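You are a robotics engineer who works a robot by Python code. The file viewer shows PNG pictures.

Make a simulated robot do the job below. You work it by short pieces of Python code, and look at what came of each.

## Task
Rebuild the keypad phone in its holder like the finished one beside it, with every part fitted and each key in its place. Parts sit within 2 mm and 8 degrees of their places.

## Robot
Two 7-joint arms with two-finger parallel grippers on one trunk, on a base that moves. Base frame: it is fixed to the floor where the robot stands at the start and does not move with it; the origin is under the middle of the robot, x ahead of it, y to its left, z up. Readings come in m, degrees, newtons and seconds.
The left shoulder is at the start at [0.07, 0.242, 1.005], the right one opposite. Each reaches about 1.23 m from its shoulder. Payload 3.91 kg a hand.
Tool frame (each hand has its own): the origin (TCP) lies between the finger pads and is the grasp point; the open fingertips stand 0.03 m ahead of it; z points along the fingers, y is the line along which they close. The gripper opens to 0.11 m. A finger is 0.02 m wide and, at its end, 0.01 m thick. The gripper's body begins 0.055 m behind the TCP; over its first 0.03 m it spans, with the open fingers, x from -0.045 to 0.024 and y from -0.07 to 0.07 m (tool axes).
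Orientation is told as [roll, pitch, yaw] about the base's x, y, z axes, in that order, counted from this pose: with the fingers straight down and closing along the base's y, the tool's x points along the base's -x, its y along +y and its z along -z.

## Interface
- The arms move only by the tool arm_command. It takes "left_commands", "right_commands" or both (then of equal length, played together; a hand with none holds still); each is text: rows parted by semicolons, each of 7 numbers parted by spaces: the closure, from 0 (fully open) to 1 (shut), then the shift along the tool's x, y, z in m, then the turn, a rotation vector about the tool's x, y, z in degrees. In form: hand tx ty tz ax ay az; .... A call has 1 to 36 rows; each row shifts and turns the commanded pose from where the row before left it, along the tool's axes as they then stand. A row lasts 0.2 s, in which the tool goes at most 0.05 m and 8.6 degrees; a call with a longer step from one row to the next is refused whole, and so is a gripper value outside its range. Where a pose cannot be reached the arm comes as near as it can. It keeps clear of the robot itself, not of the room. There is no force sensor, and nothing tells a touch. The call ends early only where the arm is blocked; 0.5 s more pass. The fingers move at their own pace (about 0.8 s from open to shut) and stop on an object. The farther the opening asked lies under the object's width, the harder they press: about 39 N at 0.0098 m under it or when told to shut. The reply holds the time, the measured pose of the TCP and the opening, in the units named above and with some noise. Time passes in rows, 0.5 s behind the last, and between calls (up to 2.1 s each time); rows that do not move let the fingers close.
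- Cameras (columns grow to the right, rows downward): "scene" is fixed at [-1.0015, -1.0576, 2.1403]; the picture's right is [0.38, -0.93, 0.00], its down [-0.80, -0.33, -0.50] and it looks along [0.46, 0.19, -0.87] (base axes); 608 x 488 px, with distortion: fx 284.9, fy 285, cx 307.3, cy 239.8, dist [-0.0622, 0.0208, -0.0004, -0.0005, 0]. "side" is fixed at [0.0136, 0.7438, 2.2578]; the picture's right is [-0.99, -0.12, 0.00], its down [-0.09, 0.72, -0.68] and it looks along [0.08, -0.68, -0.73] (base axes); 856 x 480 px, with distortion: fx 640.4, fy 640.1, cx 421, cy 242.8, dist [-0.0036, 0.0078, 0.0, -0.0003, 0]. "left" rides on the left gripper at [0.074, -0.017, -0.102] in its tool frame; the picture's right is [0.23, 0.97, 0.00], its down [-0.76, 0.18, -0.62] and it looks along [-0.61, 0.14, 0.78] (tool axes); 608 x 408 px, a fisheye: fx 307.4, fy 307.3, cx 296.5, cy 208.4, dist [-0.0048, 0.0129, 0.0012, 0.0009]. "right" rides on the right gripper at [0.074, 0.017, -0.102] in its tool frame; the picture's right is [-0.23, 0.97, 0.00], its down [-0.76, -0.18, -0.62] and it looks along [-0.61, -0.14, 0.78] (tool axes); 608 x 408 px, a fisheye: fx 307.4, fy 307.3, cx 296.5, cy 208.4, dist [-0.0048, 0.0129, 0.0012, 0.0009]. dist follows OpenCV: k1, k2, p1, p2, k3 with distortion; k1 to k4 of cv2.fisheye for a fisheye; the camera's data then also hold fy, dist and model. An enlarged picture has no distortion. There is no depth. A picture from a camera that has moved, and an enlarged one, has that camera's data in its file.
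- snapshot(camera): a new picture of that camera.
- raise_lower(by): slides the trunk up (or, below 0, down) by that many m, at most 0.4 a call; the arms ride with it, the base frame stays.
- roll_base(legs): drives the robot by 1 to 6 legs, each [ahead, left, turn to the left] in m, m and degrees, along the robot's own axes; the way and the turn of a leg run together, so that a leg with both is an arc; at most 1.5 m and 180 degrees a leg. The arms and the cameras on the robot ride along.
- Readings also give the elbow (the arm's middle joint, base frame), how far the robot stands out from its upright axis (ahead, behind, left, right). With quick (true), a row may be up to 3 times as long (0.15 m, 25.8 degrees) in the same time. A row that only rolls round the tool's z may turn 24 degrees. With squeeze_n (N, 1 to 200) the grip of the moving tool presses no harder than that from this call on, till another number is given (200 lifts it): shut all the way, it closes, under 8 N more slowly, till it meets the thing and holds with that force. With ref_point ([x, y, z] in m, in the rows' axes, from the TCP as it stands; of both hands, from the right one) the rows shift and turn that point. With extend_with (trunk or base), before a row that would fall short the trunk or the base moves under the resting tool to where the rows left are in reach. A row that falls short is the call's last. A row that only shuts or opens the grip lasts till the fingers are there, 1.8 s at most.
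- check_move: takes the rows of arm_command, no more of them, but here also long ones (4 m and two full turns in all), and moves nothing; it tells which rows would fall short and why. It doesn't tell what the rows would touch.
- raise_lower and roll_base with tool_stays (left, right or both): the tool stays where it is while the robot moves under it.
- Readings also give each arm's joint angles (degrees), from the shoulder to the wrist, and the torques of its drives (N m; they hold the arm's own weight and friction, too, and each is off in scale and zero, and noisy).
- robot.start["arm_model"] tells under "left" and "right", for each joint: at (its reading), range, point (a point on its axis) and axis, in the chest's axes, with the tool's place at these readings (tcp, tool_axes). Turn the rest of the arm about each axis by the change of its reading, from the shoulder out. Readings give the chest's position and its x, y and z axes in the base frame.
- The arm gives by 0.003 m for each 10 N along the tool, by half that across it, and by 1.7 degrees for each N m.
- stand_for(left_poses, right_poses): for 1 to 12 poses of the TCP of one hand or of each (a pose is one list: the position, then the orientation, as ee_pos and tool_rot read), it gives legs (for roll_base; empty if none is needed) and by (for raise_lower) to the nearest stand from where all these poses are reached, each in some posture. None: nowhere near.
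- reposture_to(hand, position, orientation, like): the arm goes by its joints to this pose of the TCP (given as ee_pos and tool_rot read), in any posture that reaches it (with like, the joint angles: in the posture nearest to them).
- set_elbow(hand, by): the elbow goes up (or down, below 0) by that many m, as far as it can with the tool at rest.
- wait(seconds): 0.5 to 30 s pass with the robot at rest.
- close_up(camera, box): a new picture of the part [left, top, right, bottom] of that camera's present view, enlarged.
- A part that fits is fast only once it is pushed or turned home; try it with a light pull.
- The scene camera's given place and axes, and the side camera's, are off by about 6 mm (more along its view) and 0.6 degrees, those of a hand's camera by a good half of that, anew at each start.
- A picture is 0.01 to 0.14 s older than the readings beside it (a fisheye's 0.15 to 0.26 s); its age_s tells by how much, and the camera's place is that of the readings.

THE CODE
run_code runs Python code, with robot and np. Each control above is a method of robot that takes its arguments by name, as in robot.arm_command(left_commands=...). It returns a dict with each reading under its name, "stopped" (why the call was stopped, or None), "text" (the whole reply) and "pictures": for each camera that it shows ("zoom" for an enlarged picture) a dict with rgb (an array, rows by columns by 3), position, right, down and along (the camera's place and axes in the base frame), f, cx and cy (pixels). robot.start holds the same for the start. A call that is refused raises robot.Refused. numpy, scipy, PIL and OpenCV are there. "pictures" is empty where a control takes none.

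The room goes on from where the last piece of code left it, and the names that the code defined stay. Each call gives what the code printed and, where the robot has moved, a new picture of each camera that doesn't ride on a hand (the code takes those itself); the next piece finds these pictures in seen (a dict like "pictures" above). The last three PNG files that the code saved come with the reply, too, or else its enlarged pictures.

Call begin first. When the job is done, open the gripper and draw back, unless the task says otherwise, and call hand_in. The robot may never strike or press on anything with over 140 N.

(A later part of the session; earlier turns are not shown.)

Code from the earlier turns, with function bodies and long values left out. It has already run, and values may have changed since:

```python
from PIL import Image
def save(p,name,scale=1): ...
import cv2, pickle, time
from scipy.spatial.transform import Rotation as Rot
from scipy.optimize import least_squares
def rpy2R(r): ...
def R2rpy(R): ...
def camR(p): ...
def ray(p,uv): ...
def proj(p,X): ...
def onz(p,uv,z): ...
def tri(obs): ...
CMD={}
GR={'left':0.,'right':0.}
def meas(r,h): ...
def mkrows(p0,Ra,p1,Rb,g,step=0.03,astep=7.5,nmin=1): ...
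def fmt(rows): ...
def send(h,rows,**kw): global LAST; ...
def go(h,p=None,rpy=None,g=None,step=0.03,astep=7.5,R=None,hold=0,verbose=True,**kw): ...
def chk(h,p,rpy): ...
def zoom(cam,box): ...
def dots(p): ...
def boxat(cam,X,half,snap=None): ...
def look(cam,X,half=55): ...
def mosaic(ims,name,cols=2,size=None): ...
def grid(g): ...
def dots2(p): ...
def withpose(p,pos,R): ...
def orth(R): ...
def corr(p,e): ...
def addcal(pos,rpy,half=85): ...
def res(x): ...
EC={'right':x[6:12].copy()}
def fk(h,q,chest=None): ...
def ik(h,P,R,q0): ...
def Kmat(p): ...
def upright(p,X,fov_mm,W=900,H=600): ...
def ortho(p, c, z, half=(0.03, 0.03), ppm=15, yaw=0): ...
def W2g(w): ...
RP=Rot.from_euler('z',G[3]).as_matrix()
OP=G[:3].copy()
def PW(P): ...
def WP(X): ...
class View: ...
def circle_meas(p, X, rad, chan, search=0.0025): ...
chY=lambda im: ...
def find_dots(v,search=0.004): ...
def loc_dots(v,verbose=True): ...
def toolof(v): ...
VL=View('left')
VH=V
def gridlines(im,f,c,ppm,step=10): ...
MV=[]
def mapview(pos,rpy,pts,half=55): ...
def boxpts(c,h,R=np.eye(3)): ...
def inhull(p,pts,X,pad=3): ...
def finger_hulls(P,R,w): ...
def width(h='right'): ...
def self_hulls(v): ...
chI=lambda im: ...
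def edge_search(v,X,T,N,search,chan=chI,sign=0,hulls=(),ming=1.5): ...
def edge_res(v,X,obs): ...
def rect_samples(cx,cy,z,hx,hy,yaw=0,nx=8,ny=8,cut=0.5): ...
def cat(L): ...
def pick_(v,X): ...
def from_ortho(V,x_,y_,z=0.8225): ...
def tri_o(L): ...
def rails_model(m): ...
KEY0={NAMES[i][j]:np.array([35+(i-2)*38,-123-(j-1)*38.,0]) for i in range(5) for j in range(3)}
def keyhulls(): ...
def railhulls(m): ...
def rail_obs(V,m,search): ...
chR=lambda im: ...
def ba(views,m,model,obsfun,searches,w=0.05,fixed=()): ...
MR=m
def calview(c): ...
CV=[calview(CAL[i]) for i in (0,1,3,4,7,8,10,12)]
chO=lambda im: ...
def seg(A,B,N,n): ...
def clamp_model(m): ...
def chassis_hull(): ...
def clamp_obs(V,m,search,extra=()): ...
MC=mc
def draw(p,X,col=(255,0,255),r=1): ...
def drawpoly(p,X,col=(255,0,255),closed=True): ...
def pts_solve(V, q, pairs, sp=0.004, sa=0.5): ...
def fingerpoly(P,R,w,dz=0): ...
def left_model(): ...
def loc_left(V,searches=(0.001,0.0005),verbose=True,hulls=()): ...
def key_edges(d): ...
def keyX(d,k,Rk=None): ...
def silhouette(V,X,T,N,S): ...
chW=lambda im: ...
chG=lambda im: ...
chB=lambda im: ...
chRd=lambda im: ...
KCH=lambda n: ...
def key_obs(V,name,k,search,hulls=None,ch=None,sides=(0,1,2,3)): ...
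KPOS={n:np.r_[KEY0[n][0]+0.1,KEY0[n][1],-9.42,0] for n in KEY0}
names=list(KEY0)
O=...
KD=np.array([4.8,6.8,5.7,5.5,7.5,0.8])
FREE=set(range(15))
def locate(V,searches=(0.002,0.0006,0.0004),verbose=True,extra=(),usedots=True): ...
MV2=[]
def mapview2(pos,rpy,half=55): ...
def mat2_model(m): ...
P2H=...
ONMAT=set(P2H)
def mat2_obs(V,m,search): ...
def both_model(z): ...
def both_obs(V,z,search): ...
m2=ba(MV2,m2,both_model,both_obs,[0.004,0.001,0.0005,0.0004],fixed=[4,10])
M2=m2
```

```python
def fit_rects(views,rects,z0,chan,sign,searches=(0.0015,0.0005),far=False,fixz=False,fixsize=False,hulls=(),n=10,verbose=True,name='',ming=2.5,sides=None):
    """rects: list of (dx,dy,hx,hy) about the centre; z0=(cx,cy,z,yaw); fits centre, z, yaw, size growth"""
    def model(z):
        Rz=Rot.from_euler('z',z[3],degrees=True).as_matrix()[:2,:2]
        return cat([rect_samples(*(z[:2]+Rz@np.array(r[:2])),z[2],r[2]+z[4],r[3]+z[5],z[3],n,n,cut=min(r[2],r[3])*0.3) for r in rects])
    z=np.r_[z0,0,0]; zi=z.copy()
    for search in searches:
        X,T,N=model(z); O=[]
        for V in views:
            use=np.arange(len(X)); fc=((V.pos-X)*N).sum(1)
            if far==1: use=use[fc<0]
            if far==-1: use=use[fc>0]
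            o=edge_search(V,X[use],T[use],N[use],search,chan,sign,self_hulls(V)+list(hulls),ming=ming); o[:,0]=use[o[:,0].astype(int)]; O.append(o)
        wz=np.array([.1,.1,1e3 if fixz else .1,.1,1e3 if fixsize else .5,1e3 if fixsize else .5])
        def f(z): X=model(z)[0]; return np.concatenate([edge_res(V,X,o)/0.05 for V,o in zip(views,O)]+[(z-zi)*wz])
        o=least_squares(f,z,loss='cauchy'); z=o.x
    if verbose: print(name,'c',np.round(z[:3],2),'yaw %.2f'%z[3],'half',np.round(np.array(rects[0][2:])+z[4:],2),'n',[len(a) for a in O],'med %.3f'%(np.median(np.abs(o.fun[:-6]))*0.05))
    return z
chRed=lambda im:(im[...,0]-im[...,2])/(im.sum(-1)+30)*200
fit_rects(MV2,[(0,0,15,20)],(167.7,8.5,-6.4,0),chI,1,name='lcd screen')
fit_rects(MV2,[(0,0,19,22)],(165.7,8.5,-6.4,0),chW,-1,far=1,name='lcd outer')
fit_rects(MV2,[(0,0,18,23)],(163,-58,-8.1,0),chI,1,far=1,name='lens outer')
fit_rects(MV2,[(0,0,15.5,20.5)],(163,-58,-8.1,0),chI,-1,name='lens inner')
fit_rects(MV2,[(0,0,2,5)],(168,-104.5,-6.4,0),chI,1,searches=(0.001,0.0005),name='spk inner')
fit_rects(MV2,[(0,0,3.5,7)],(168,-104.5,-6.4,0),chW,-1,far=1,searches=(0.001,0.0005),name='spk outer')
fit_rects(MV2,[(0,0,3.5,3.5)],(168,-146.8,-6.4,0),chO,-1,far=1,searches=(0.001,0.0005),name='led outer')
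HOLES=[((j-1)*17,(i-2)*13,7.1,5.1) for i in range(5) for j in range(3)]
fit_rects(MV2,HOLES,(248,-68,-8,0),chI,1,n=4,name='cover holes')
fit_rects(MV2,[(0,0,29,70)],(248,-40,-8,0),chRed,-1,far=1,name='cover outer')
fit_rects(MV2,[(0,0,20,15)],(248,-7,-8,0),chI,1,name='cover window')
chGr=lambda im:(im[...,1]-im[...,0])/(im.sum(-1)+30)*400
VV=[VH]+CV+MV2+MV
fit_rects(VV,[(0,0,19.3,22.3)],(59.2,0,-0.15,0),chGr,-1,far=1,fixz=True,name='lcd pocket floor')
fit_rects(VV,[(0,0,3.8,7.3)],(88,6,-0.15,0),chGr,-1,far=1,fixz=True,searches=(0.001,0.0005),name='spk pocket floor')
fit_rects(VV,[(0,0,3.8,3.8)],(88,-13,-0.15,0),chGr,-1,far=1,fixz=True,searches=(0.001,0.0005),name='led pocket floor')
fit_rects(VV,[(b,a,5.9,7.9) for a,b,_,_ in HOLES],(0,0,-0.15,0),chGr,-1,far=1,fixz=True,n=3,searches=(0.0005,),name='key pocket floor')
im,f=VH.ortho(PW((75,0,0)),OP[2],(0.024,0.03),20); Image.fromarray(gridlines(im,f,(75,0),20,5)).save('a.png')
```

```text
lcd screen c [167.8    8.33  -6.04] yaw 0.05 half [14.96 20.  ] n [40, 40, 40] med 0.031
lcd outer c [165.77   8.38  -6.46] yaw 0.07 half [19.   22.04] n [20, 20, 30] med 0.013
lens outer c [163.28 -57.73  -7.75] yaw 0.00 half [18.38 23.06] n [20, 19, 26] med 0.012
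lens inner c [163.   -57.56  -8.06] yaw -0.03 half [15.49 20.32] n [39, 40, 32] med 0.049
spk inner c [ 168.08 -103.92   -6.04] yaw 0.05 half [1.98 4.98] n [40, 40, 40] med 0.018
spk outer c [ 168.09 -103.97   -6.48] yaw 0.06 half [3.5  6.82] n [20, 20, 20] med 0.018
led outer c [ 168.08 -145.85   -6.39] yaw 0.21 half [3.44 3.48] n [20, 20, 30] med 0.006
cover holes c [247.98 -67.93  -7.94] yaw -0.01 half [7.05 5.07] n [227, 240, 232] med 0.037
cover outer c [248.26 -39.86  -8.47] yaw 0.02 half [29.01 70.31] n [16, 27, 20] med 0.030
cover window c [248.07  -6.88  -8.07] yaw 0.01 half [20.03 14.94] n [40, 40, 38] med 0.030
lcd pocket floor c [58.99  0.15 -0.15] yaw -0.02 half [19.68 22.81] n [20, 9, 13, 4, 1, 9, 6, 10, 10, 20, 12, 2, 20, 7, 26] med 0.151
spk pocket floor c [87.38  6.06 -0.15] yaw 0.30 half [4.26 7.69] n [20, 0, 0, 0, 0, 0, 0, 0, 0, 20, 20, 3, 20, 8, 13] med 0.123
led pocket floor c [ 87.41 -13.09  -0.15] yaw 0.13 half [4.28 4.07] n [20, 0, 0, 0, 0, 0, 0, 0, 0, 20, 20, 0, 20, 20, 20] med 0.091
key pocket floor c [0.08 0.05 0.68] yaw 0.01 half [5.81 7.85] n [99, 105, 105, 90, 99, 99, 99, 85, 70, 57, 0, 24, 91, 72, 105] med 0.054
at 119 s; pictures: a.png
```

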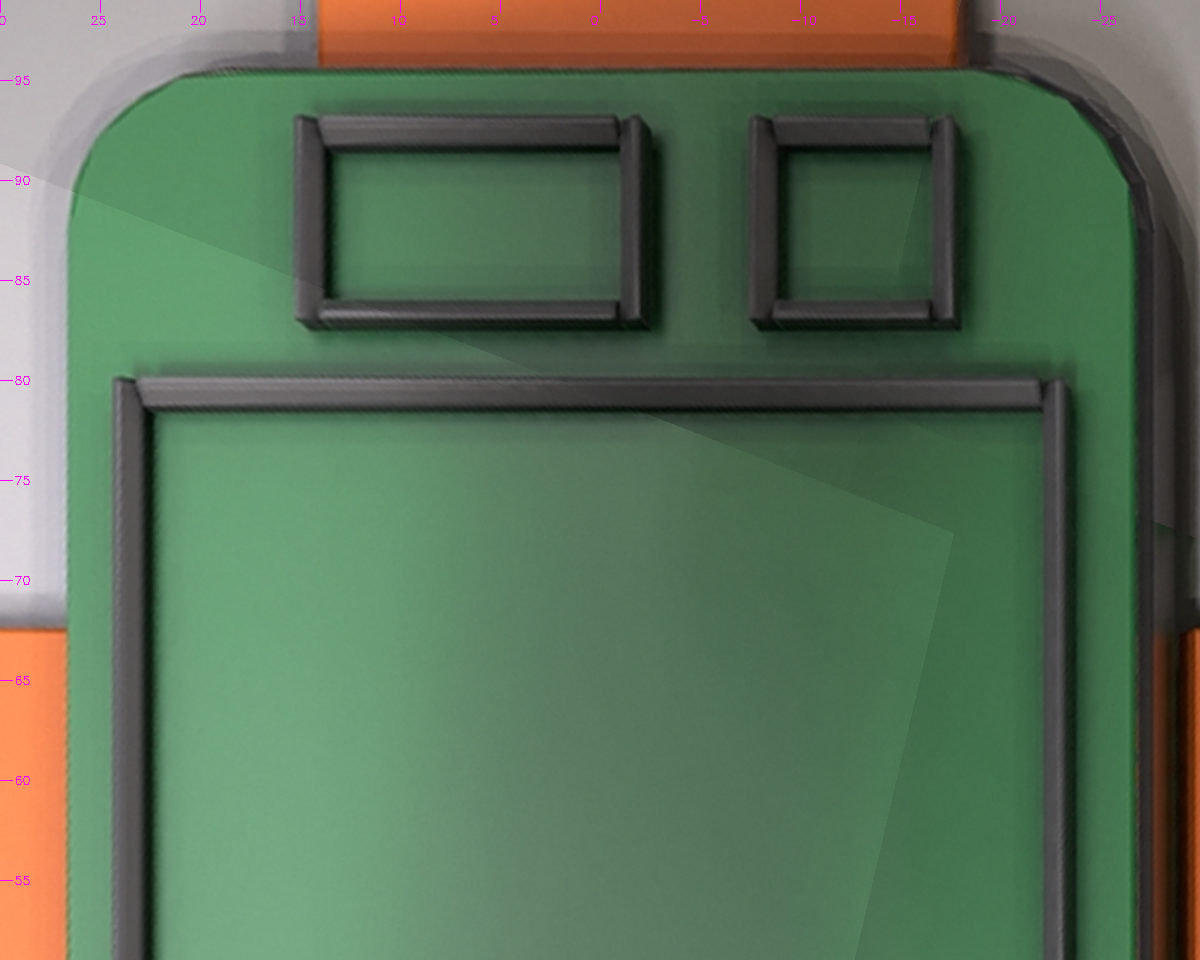

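```python
def addbox(V,cx,cy,h,w=None):
    w=w or h; p=zoom(V.cam,[cx-w,cy-h,cx+w,cy+h]); p['rgb']=np.array(p['rgb']).astype(np.uint8); V.tiles.append(p)
def rview(extra=(),verbose=True,wide=False,settle=0.5):
    V=View('right',settle)
    addbox(V,298,160,50); addbox(V,298,62,60); addbox(V,180,100,80); addbox(V,416,90,80)
    if wide: addbox(V,304,130,130,230)
    # start from the commanded pose plus the known offset
    locate(V,verbose=verbose,extra=extra); return V
OFF=np.zeros(3); OFR=np.eye(3)   # commanded minus true
def Rphone(yaw): return RP@rpy2R([0,0,yaw])
def tipgo(tip,R,g=None,step=0.03,astep=8,**kw):
    return go('right',PW(tip)-R@[0,0,0.03]+OFF,R=OFR@R,g=g,step=step,astep=astep,verbose=False,**kw)
def learn(V,gain=1.0,rot=True):
    global OFF,OFR
    p,Rc=CMD['right']
    if rot: OFR=Rot.from_rotvec(Rot.from_matrix(OFR).as_rotvec()*(1-gain)+gain*Rot.from_matrix(Rc@V.Rt.T).as_rotvec()).as_matrix()
    Rn=OFR.T@Rc
    OFF=OFF*(1-gain)+gain*(p+Rn@[0,0,0.03]-PW(V.tip))
R90=Rphone(90)
tipgo((59,0,60),R90,g=W2g(0.016))
t=time.time()
T0=np.array([0,17,8.])
tipgo(T0+[0,0,5],R90); V=rview(); learn(V); print(time.time()-t)
for k in range(4):
    tipgo(T0,R90); V=rview(); print('   err',V.tip-T0); learn(V,0.7)
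    tipgo(T0+[0,0,4],R90)
```

```text
loc dots 12 edges [34, 84] med 0.015 shift [-0.28 -0.32 -0.46] [0.05 0.02 0.02] tip [-1.35 16.17 13.98] sd [0.01 0.01 0.03] rpy [-0.06  0.12 90.12]
8.558393239974976
loc dots 12 edges [27, 82] med 0.015 shift [-0.38 -1.03 -0.95] [0.07 0.09 0.01] tip [ 0.46 17.58  7.89] sd [0.01 0.01 0.03] rpy [-0.08  0.13 90.12]
   err [ 0.4597  0.5786 -0.1132]
loc dots 11 edges [26, 81] med 0.017 shift [-0.13  0.23  0.32] [0.   0.11 0.04] tip [ 0.04 17.63  7.93] sd [0.01 0.01 0.03] rpy [ 0.13 -0.21 89.77]
   err [ 0.0393  0.6272 -0.0664]
loc dots 12 edges [29, 81] med 0.017 shift [ 0.03 -0.4  -0.79] [0.06 0.09 0.05] tip [ 0.62 16.83  7.84] sd [0.01 0.01 0.03] rpy [ 0.15 -0.23 89.77]
   err [ 0.6201 -0.1693 -0.1593]
loc dots 12 edges [26, 82] med 0.015 shift [-0.92  0.41  0.3 ] [0.04 0.11 0.02] tip [-0.34 17.34  7.98] sd [0.01 0.01 0.03] rpy [ 0.03  0.23 90.28]
   err [-0.3377  0.3425 -0.0238]
at 129 s; pictures: scene, side, 439_zoom.png, 440_zoom.png, 441_zoom.png
```

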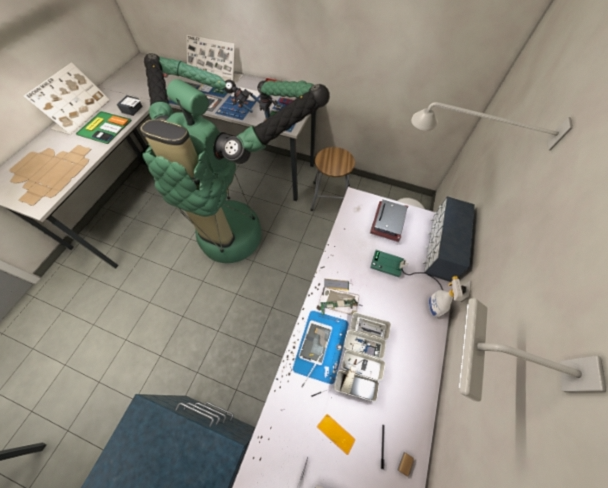

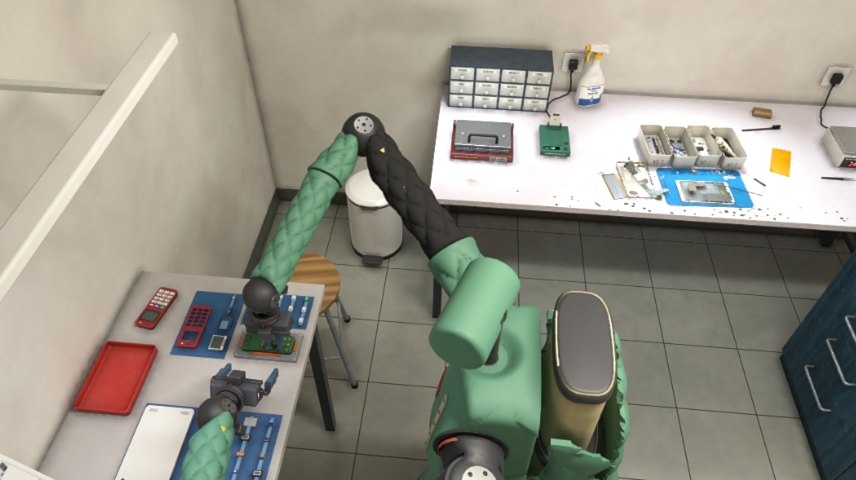

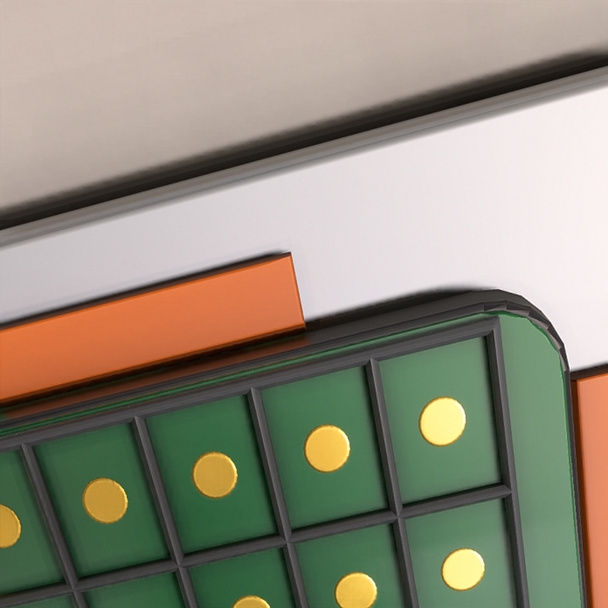

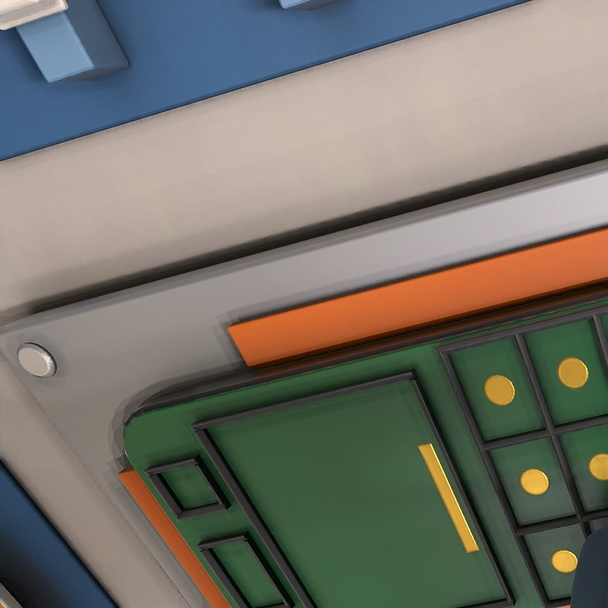

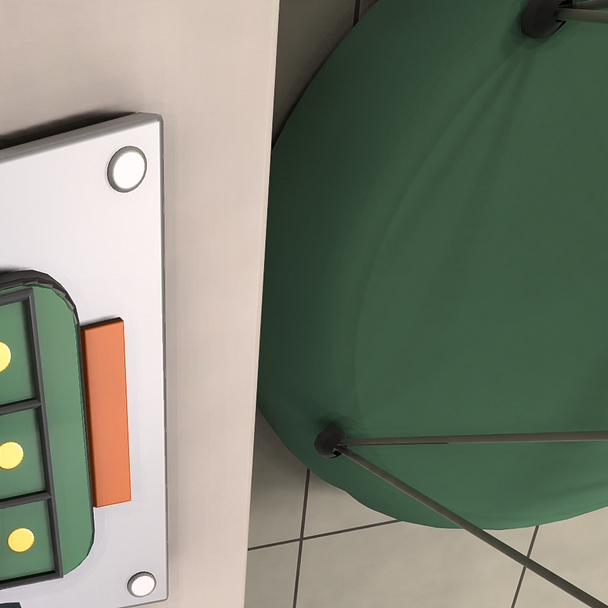

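```python
OFR=np.eye(3)
def show(V,T): print('   err',np.round(V.tip-T,2),'rpy',np.round(R2rpy(RP.T@V.Rt),2))
for k in range(3):
    tipgo(T0,R90); V=rview(verbose=False); show(V,T0)
    tipgo(T0+[0,0,4],R90)
print('learning')
for k in range(4):
    learn_off=None
    OFF-=RP@(V.tip-T0)/1000*0.8
    tipgo(T0+[0,0,4],R90); tipgo(T0,R90); V=rview(verbose=False); show(V,T0)
print('in place')
T1=T0+[0.5,-0.5,0]
for k in range(4):
    OFF-=RP@(V.tip-T1)/1000*0.8 if k else 0
    tipgo(T1,R90); V=rview(verbose=False); show(V,T1)
Image.fromarray(np.zeros((8,8,3),np.uint8)).save('a.png')
```

```text
err [ 0.34 -0.34  0.09] rpy [ 0.11  0.2  89.79]
   err [-0.58  0.3   0.04] rpy [ 0.08  0.21 89.78]
   err [ 0.06 -0.32 -0.43] rpy [ 0.13  0.19 89.78]
learning
   err [-0.2   0.33 -0.37] rpy [-0.14  0.05 89.76]
   err [0.39 0.39 0.38] rpy [ 0.12  0.19 89.78]
   err [-0.36 -0.12  0.18] rpy [ 0.08  0.22 89.78]
   err [-0.07  0.04 -0.03] rpy [ 0.09  0.21 89.78]
in place
   err [-0.47 -0.12 -0.41] rpy [ 0.11  0.21 89.78]
   err [ 0.21 -0.18 -0.18] rpy [ 0.11  0.2  89.78]
   err [ 0.21 -0.16 -0.18] rpy [ 0.11  0.2  89.78]
   err [ 0.21 -0.16 -0.18] rpy [ 0.1   0.21 89.78]
at 144 s; pictures: scene, side, a.png
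```

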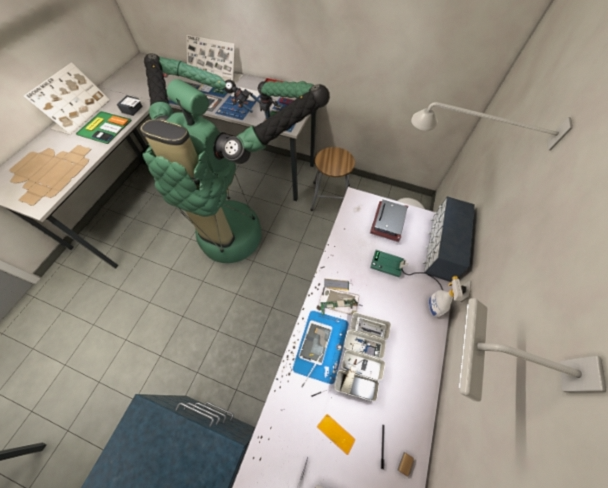

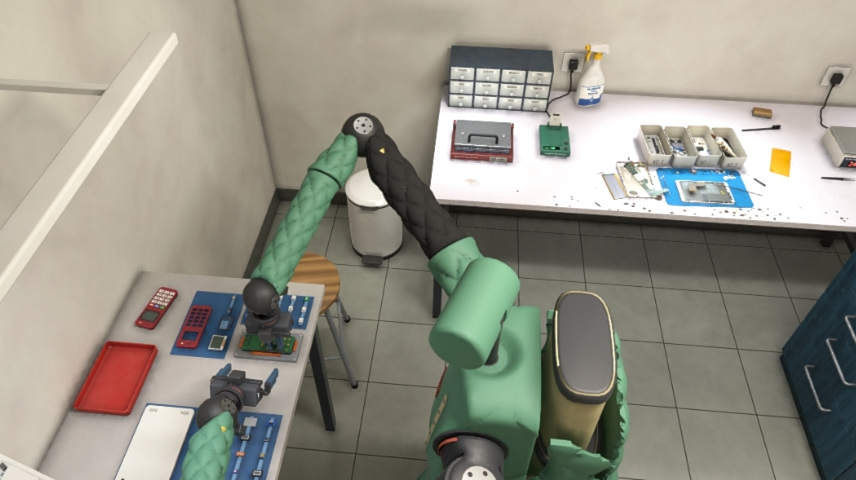

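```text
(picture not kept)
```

```python
def blank(): Image.fromarray(np.zeros((8,8,3),np.uint8)).save('z.png')
def redo(T,R,up):
    p0,Ra=CMD['right']; p1=PW(T)-R@[0,0,0.03]+OFF; pm=p1+[0,0,up/1000]; g=GR['right']
    rows=mkrows(p0,Ra,pm,R,g)+[[g,0,0,0,0,0,0]]+mkrows(pm,R,p1,R,g,step=0.004)
    r=send('right',rows); CMD['right']=(p1,R)
    if r['stopped']: raise RuntimeError(r['text'])
def servo(T,R,tol=(0.25,0.25,0.3),up=2.5,maxit=14,n0=1,extra=(),wide=False,zok=None,errf=None):
    global OFF
    T=np.array(T,float)
    for k in range(maxit):
        redo(T,R,up); V=rview(verbose=False,extra=extra,wide=wide); e=V.tip-T if errf is None else errf(V)
        ok=(np.abs(e)<=tol).all() and V.med<0.12 and V.sd.max()<0.2
        print('  try',k,'err',np.round(e,2),'med %.2f sd %.2f'%(V.med,V.sd.max()),'rpy',np.round(R2rpy(RP.T@V.Rt),2))
        if V.med<0.12 and V.sd.max()<0.3: OFF=OFF-RP@e/1000/min(k+1+n0,4)
        if ok: return V
    print('NOT within tolerance'); return V
def hover(T,R,g=None,extra=(),wide=False):
    global OFF
    tipgo(T,R,g=g); V=rview(extra=extra,wide=wide,verbose=False); e=V.tip-T; print('  hover err',np.round(e,2),'med %.2f sd %.2f'%(V.med,V.sd.max()))
    if V.med<0.12 and V.sd.max()<0.3: OFF=OFF-RP@e/1000*0.7
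    return V
def lview(Pp,fov=60,W=900,H=500,half=50):
    V=View('left'); V.add(PW(Pp),half); return upright(V.t(0),PW(Pp),fov,W,H)
def rtile(V,i=0):
    p=V.t(i); p['rgb']=p['rgb'].copy(); return p
def grip(g,sq=None,rows=1):
    GR['right']=g; kw={} if sq is None else {'squeeze_n':sq}
    r=send('right',[[g,0,0,0,0,0,0]]*rows,**kw); print('  width',r['right_width']); return r
tipgo((0,17,40),R90)
TL=np.array([165.8,8.35,-8.3])
tipgo(TL+[0,0,48],R90,g=W2g(0.047))
hover(TL+[0,0,8],R90,wide=True)
V=servo(TL,R90,tol=(0.6,0.6,0.3),wide=True)
save(lview(TL,90,1000,500),'a.png'); save(V.t(4),'b.png',1.5)
```

```text
  hover err [0.61 1.2  0.07] med 0.03 sd 0.02
  try 0 err [-0.29  0.01  0.28] med 0.03 sd 0.03 rpy [-0.05 -0.1  89.83]
at 149 s; pictures: scene, side, a.png, b.png
```

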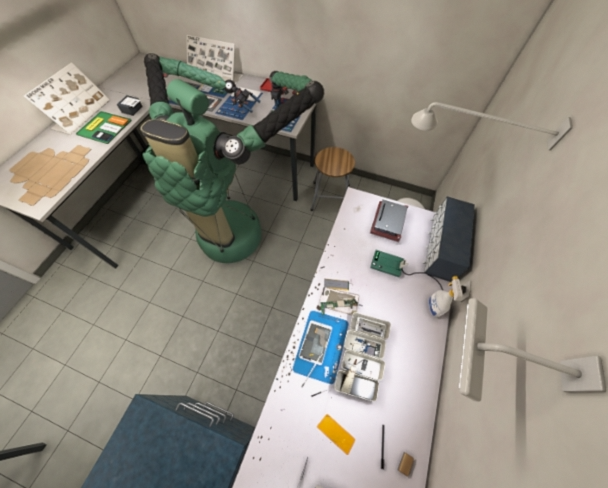

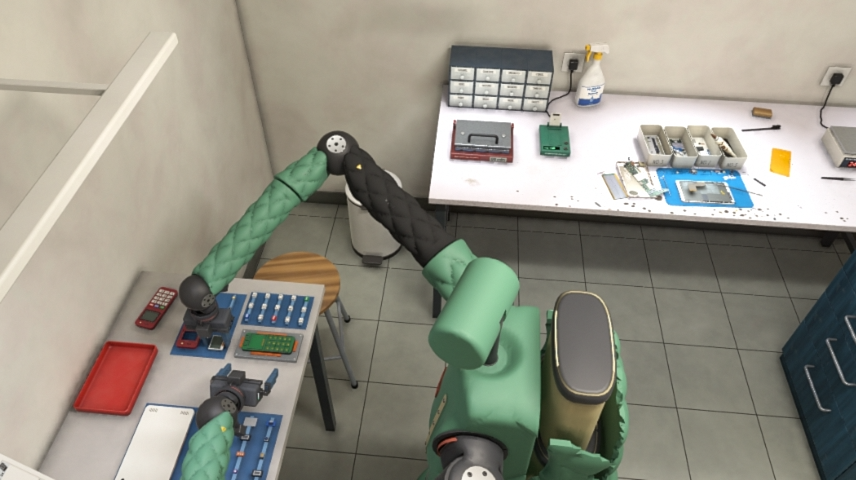

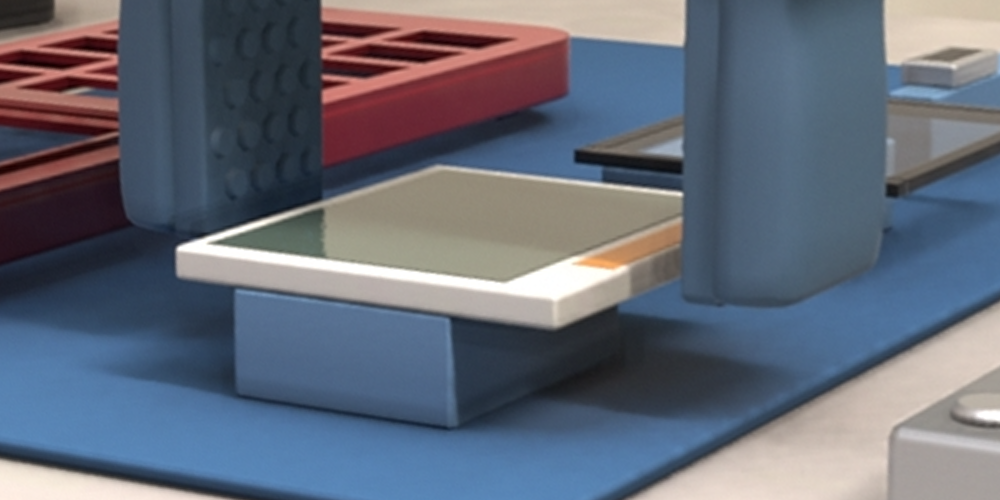

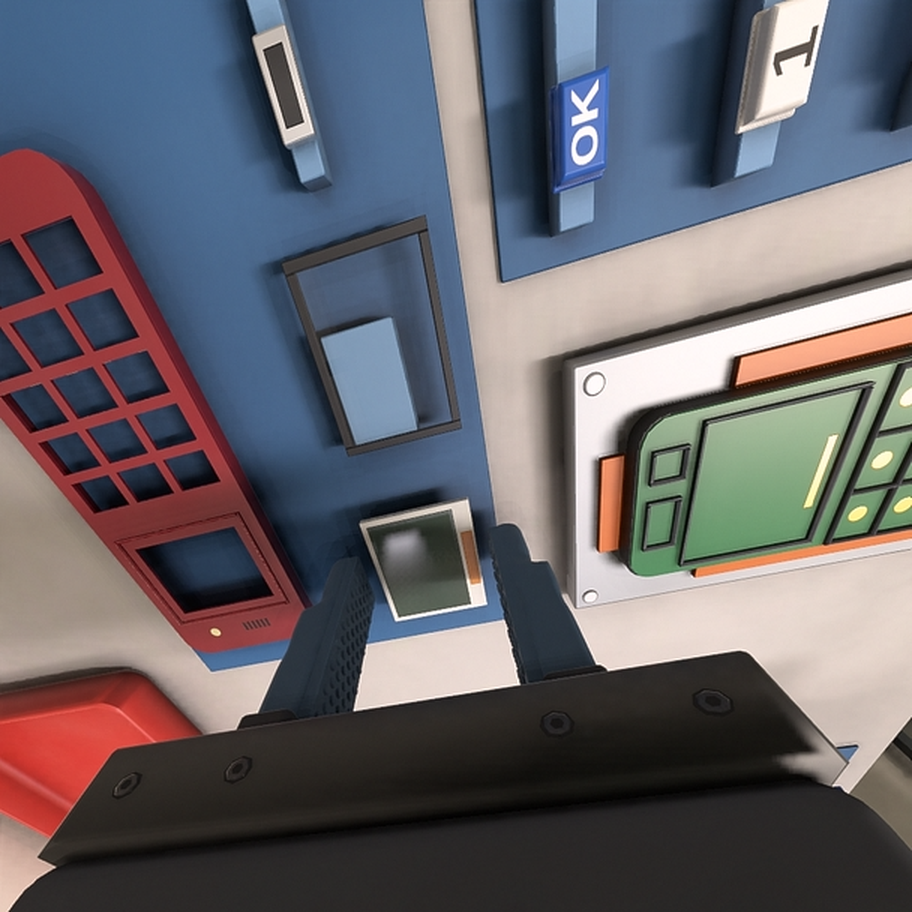

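```python
grip(1.0,8); V1=rview(wide=True); print(V1.r['right_width'])
a=lview(TL,90,1000,400)
z=fit_rects([V1],[(0,0,14.96,20)],(167.8,8.33,-6.04,0),chI,1,fixz=True,fixsize=True,name='gripped')
tipgo(TL+[0,0,15],R90,step=0.005); ONMAT.discard('lcd'); V2=rview(wide=True); addbox(V2,298,160,70); print(V2.r['right_width'])
b=lview(TL+[0,0,12],90,1000,400)
z=fit_rects([V2],[(0,0,14.96,20)],(*(V2.tip-V1.tip+z[:3]),0),chI,1,fixsize=True,name='lifted'); print(z[:3]-V2.tip)
mosaic([a,b],'a.png',1); save(V2.t(-1),'b.png')
```

```text
width 0.0375
loc dots 0 edges [47, 69, 54] med 0.027 shift [ 0.19  0.86 -0.39] [ 0.16  0.06 -0.06] tip [165.36   9.1   -8.09] sd [0.01 0.02 0.03] rpy [ 0.14 -0.13 89.85]
0.0375
gripped c [167.5    8.72  -6.04] yaw 0.13 half [14.96 20.  ] n [33] med 0.014
loc dots 1 edges [60, 80, 60] med 0.028 shift [-1.12  0.66 -0.43] [ 0.26  0.06 -0.04] tip [165.02   9.3    6.62] sd [0.01 0.02 0.03] rpy [ 0.15 -0.17 89.85]
0.0375
lifted c [167.12   8.55   9.51] yaw 0.11 half [14.96 20.  ] n [33] med 0.006
[ 2.1044 -0.7457  2.8963]
at 152 s; pictures: scene, side, a.png, b.png
```

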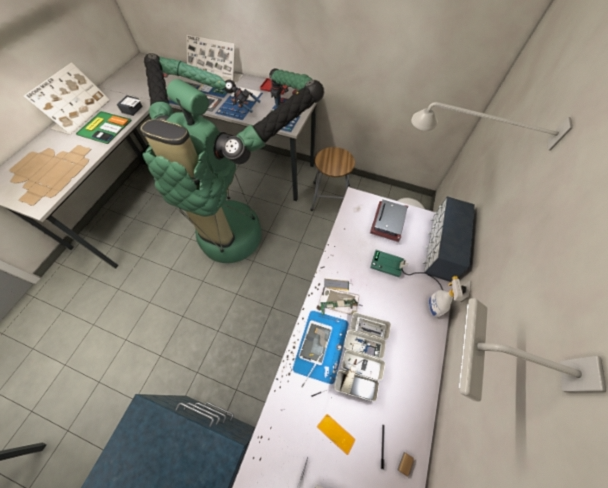

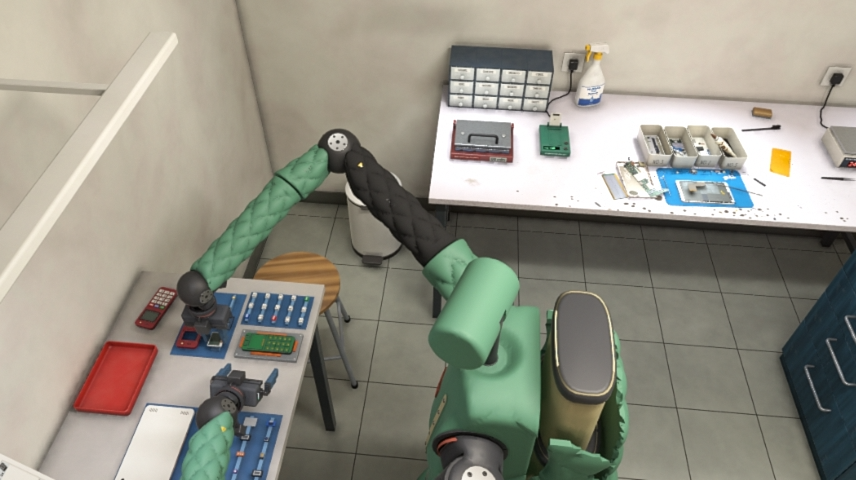

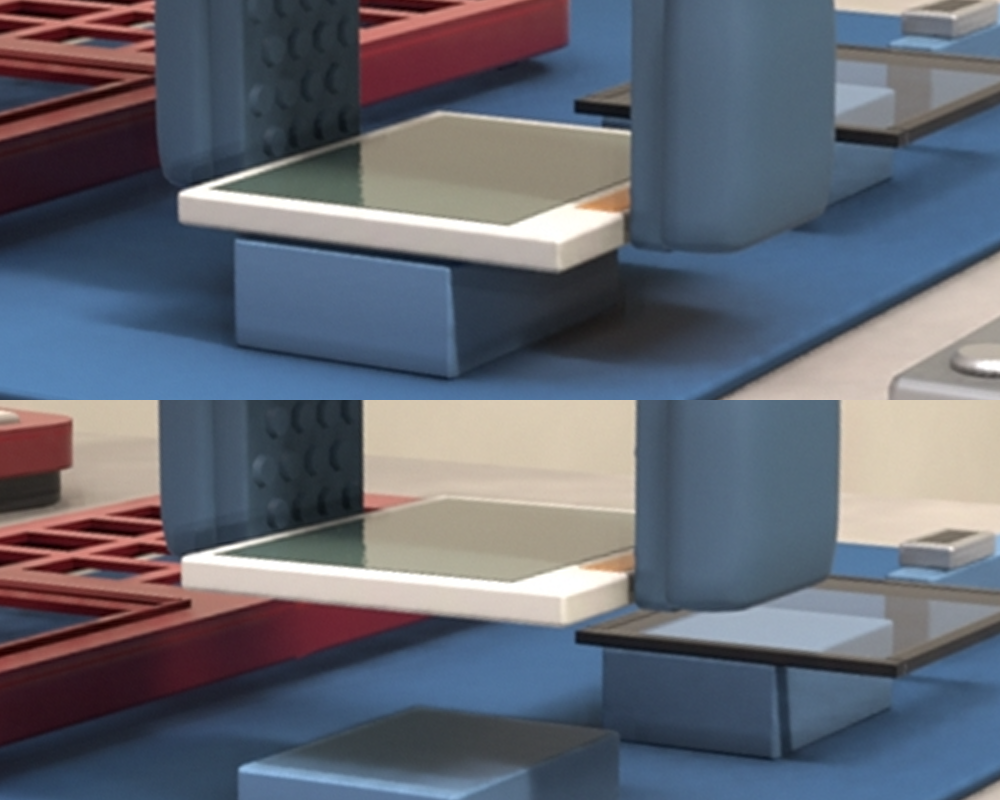

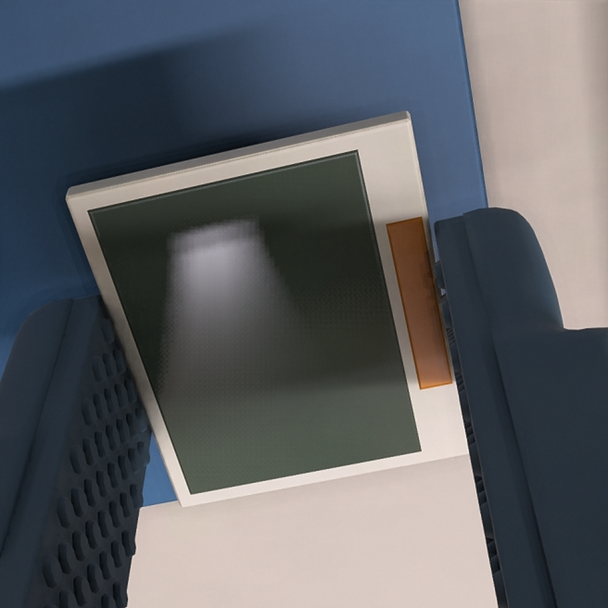

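```python
IN=np.array([2.10,-0.75,2.90])
def err_lcd(V):
    addbox(V,298,160,70)
    z=fit_rects([V],[(0,0,14.96,20)],(*(V.tip+IN),0),chI,1,fixsize=True,name='   lcd',searches=(0.001,0.0005))
    return np.array([z[0]-61.0,z[1]-0,V.tip[2]-TT[2]])
TT=np.array([61-2.1,0.75,2.7])
tipgo((165,9,20),R90); 
hover(TT+[0,0,12],R90)
V=servo(TT,R90,tol=(0.2,0.2,0.3),errf=err_lcd,up=2.5)
save(lview(TT,80,1200,450),'a.png'); save(V.t(-1),'b.png')
```

```text
hover err [ 0.49 -0.32  0.4 ] med 0.03 sd 0.02
   lcd c [60.73  0.1   5.28] yaw 0.11 half [14.96 20.  ] n [33] med 0.008
  try 0 err [-0.27  0.1  -0.17] med 0.03 sd 0.02 rpy [ 0.1  -0.01 89.85]
   lcd c [60.09  0.21  5.31] yaw 0.12 half [14.96 20.  ] n [33] med 0.007
  try 1 err [-0.91  0.21 -0.15] med 0.03 sd 0.02 rpy [ 0.09 -0.02 89.85]
   lcd c [60.6   0.32  5.68] yaw 0.12 half [14.96 20.  ] n [33] med 0.008
  try 2 err [-0.4   0.32  0.22] med 0.03 sd 0.02 rpy [ 0.12 -0.01 89.85]
   lcd c [60.94 -0.3   5.39] yaw 0.11 half [14.96 20.  ] n [33] med 0.008
  try 3 err [-0.06 -0.3  -0.07] med 0.03 sd 0.02 rpy [ 0.12 -0.02 89.85]
   lcd c [60.83  0.12  5.78] yaw 0.12 half [14.96 20.  ] n [33] med 0.008
  try 4 err [-0.17  0.12  0.32] med 0.03 sd 0.02 rpy [ 0.11 -0.01 89.85]
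   lcd c [60.99 -0.16  5.23] yaw 0.10 half [14.96 20.  ] n [33] med 0.007
  try 5 err [-0.01 -0.16 -0.2 ] med 0.04 sd 0.03 rpy [ 0.05  0.02 89.83]
at 164 s; pictures: scene, side, a.png, b.png
```

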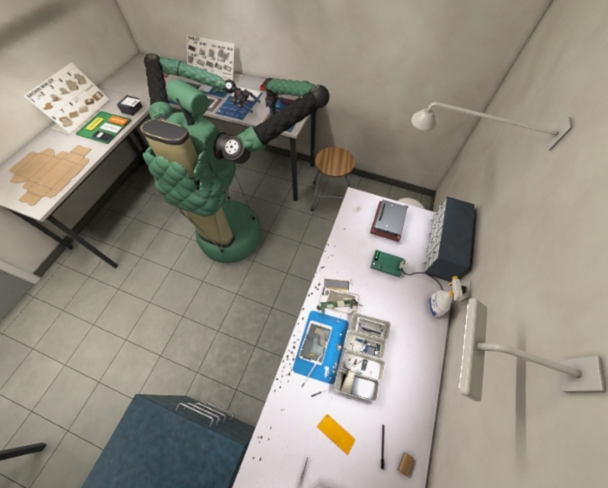

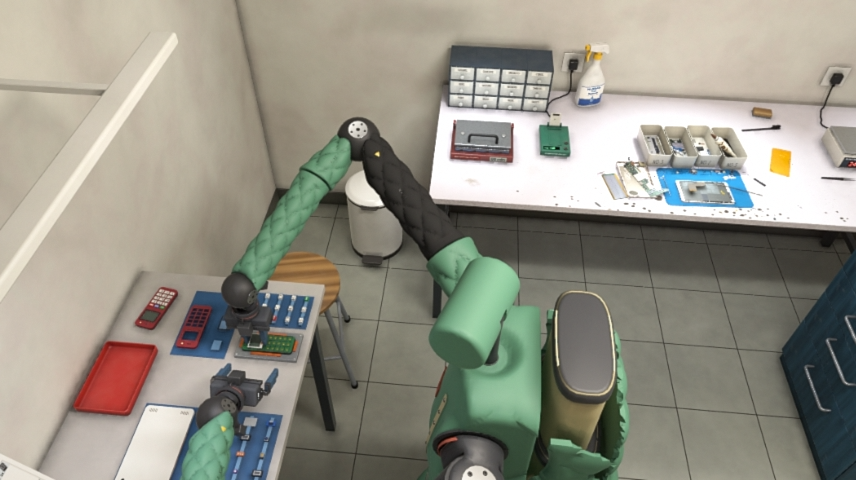

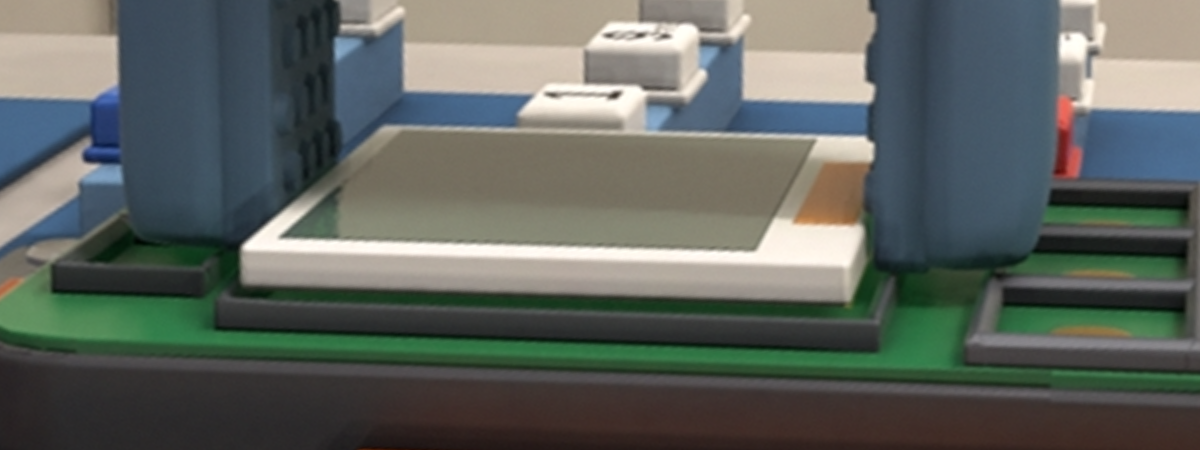

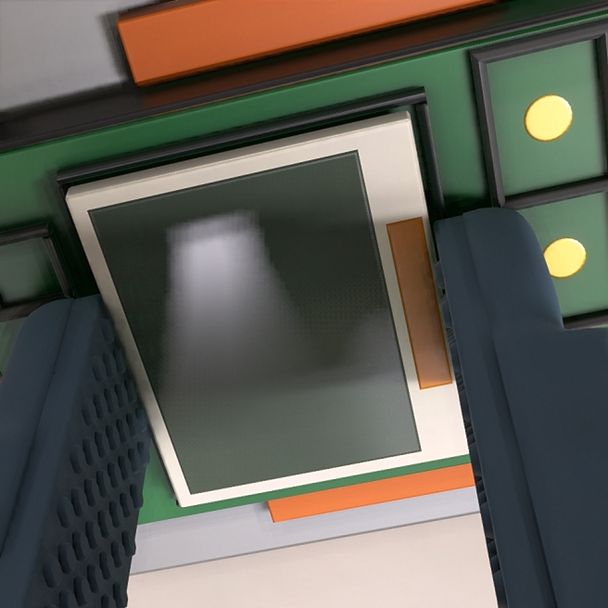

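```python
grip(W2g(0.044)); V=rview(); 
tipgo(TT+[0,0,15],R90); V=rview(); addbox(V,298,130,70)
z=fit_rects([V],[(0,0,14.96,20)],(61,0,3.2,0),chI,1,fixsize=True,name='lcd',searches=(0.0015,0.0005))
save(lview(TT,80,1200,450),'a.png'); save(V.t(-1),'b.png')
```

```text
width 0.0442
loc dots 11 edges [58, 81, 22] med 0.070 shift [-0.88  0.75  0.44] [-0.02 -0.31  0.12] tip [58.3   0.74  2.78] sd [0.02 0.01 0.02] rpy [-0.32  0.03 89.86]
loc dots 13 edges [60, 85, 27] med 0.059 shift [-1.96  0.11 -0.83] [ 0.03 -0.26 -0.  ] tip [57.96  1.02 17.19] sd [0.03 0.02 0.02] rpy [-0.21  0.02 89.86]
lcd c [60.69  0.49  3.43] yaw 0.24 half [14.96 20.  ] n [40] med 0.028
at 166 s; pictures: scene, side, a.png, b.png
```

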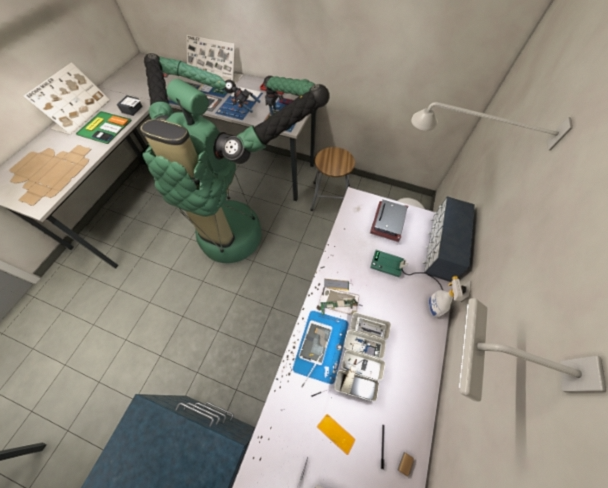

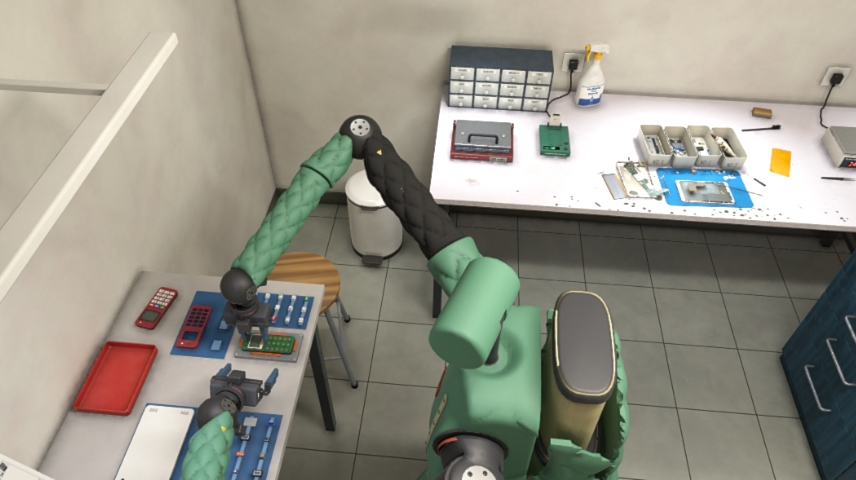

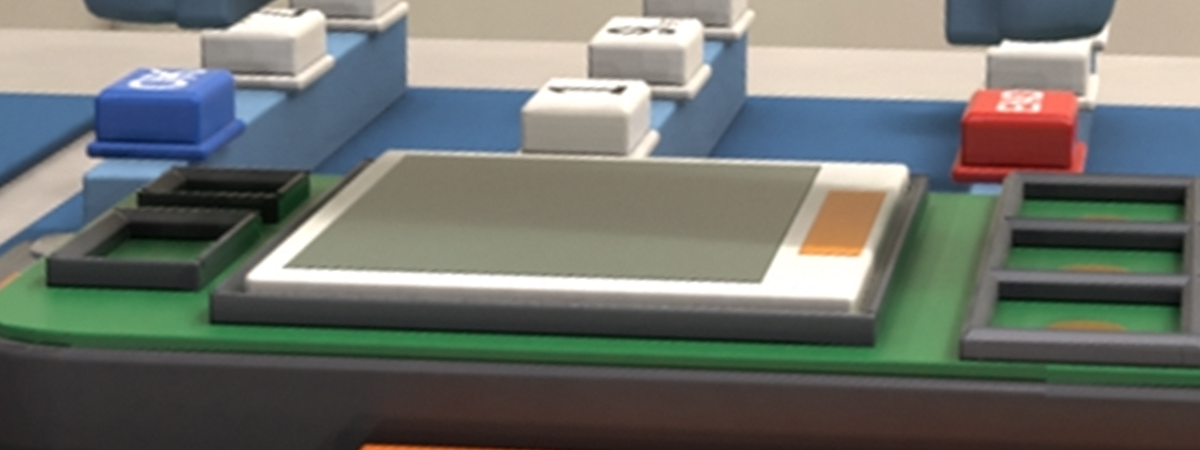

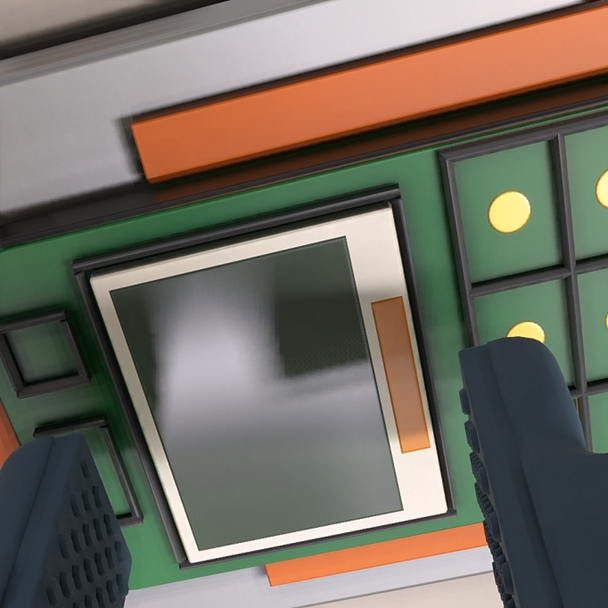

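```python
def dotshift(V):
    obs=[a for a in find_dots(V,0.0015) if a[4] in FREE]
    D=np.array([WP(onz(V.t(i),u,OP[2])[0])-WP(X) for i,X,u,_,_ in obs]); Pp=np.array([WP(X) for i,X,u,_,_ in obs])
    A=np.zeros((2*len(D),3)); A[0::2,0]=1;A[1::2,1]=1;A[0::2,2]=-Pp[:,1];A[1::2,2]=Pp[:,0]
    s=np.linalg.lstsq(A,D[:,:2].ravel(),rcond=None)[0]; print('dot shift',np.round(s[:2],2),'yaw %.2f'%np.degrees(s[2]),'n',len(D),'res',np.abs(A@s-D[:,:2].ravel()).max().round(2)); return s
locate(V,usedots=False); dotshift(V)
z=fit_rects([V],[(0,0,14.96,20)],(61,0,3.2,0),chI,1,fixsize=True,name='lcd',searches=(0.0015,0.0005))
locate(V2,usedots=False); 
VH2=VH; locate(VH,usedots=False); dotshift(VH); locate(VH)
tipgo((25,10,45),R90,g=0); V=rview(wide=True); addbox(V,298,130,70); addbox(V,200,200,70); addbox(V,400,180,70); locate(V,usedots=False); dotshift(V)
z=fit_rects([V],[(0,0,14.96,20)],(61,0,3.2,0),chI,1,fixsize=True,name='lcd',searches=(0.0015,0.0005))
im,f=V.ortho(PW((30,0,0)),OP[2],(0.085,0.045),7); Image.fromarray(gridlines(im,f,(30,0),7)).save('a.png')
```

```text
loc dots 0 edges [59, 85, 27] med 0.038 shift [-1.36 -0.36 -1.  ] [ 0.2  -0.08 -0.05] tip [58.21  0.92 17.19] sd [0.04 0.02 0.02] rpy [-0.03 -0.16 89.81]
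dot shift [0.16 0.26] yaw 0.08 n 13 res 0.08
lcd c [60.87  0.37  3.54] yaw 0.14 half [14.96 20.  ] n [40] med 0.013
loc dots 0 edges [60, 80, 60] med 0.028 shift [-1.11  0.65 -0.43] [ 0.26  0.07 -0.04] tip [165.02   9.29   6.62] sd [0.01 0.02 0.03] rpy [ 0.15 -0.17 89.86]
loc dots 0 edges [54, 118, 26] med 0.020 shift [-0.48 -0.8  -0.25] [ 0.2  -0.11 -0.03] tip [38.84 12.65 60.2 ] sd [0.03 0.04 0.02] rpy [-0.03 -0.12 89.84]
dot shift [-0.06 -0.02] yaw 0.01 n 15 res 0.04
loc dots 15 edges [54, 118, 26] med 0.023 shift [ 0.01 -0.8  -0.24] [ 0.2   0.02 -0.03] tip [39.04 12.64 60.17] sd [0.02 0.03 0.02] rpy [ 0.09 -0.13 89.84]
loc dots 15 edges [194, 116, 65] med 0.044 shift [ 0.04 -0.27 -0.86] [ 0.09 -0.06  0.07] tip [24.51  9.06 44.81] sd [0.01 0.02 0.03] rpy [ 0.05 -0.08 89.87]
loc dots 0 edges [194, 116, 66] med 0.045 shift [ 0.03 -0.24 -0.88] [ 0.08 -0.06  0.07] tip [24.51  9.07 44.78] sd [0.02 0.02 0.02] rpy [ 0.04 -0.08 89.87]
dot shift [0.1  0.28] yaw 0.12 n 15 res 0.08
lcd c [60.79  0.45  3.39] yaw 0.20 half [14.96 20.  ] n [40] med 0.028
at 167 s; pictures: scene, side, a.png
```

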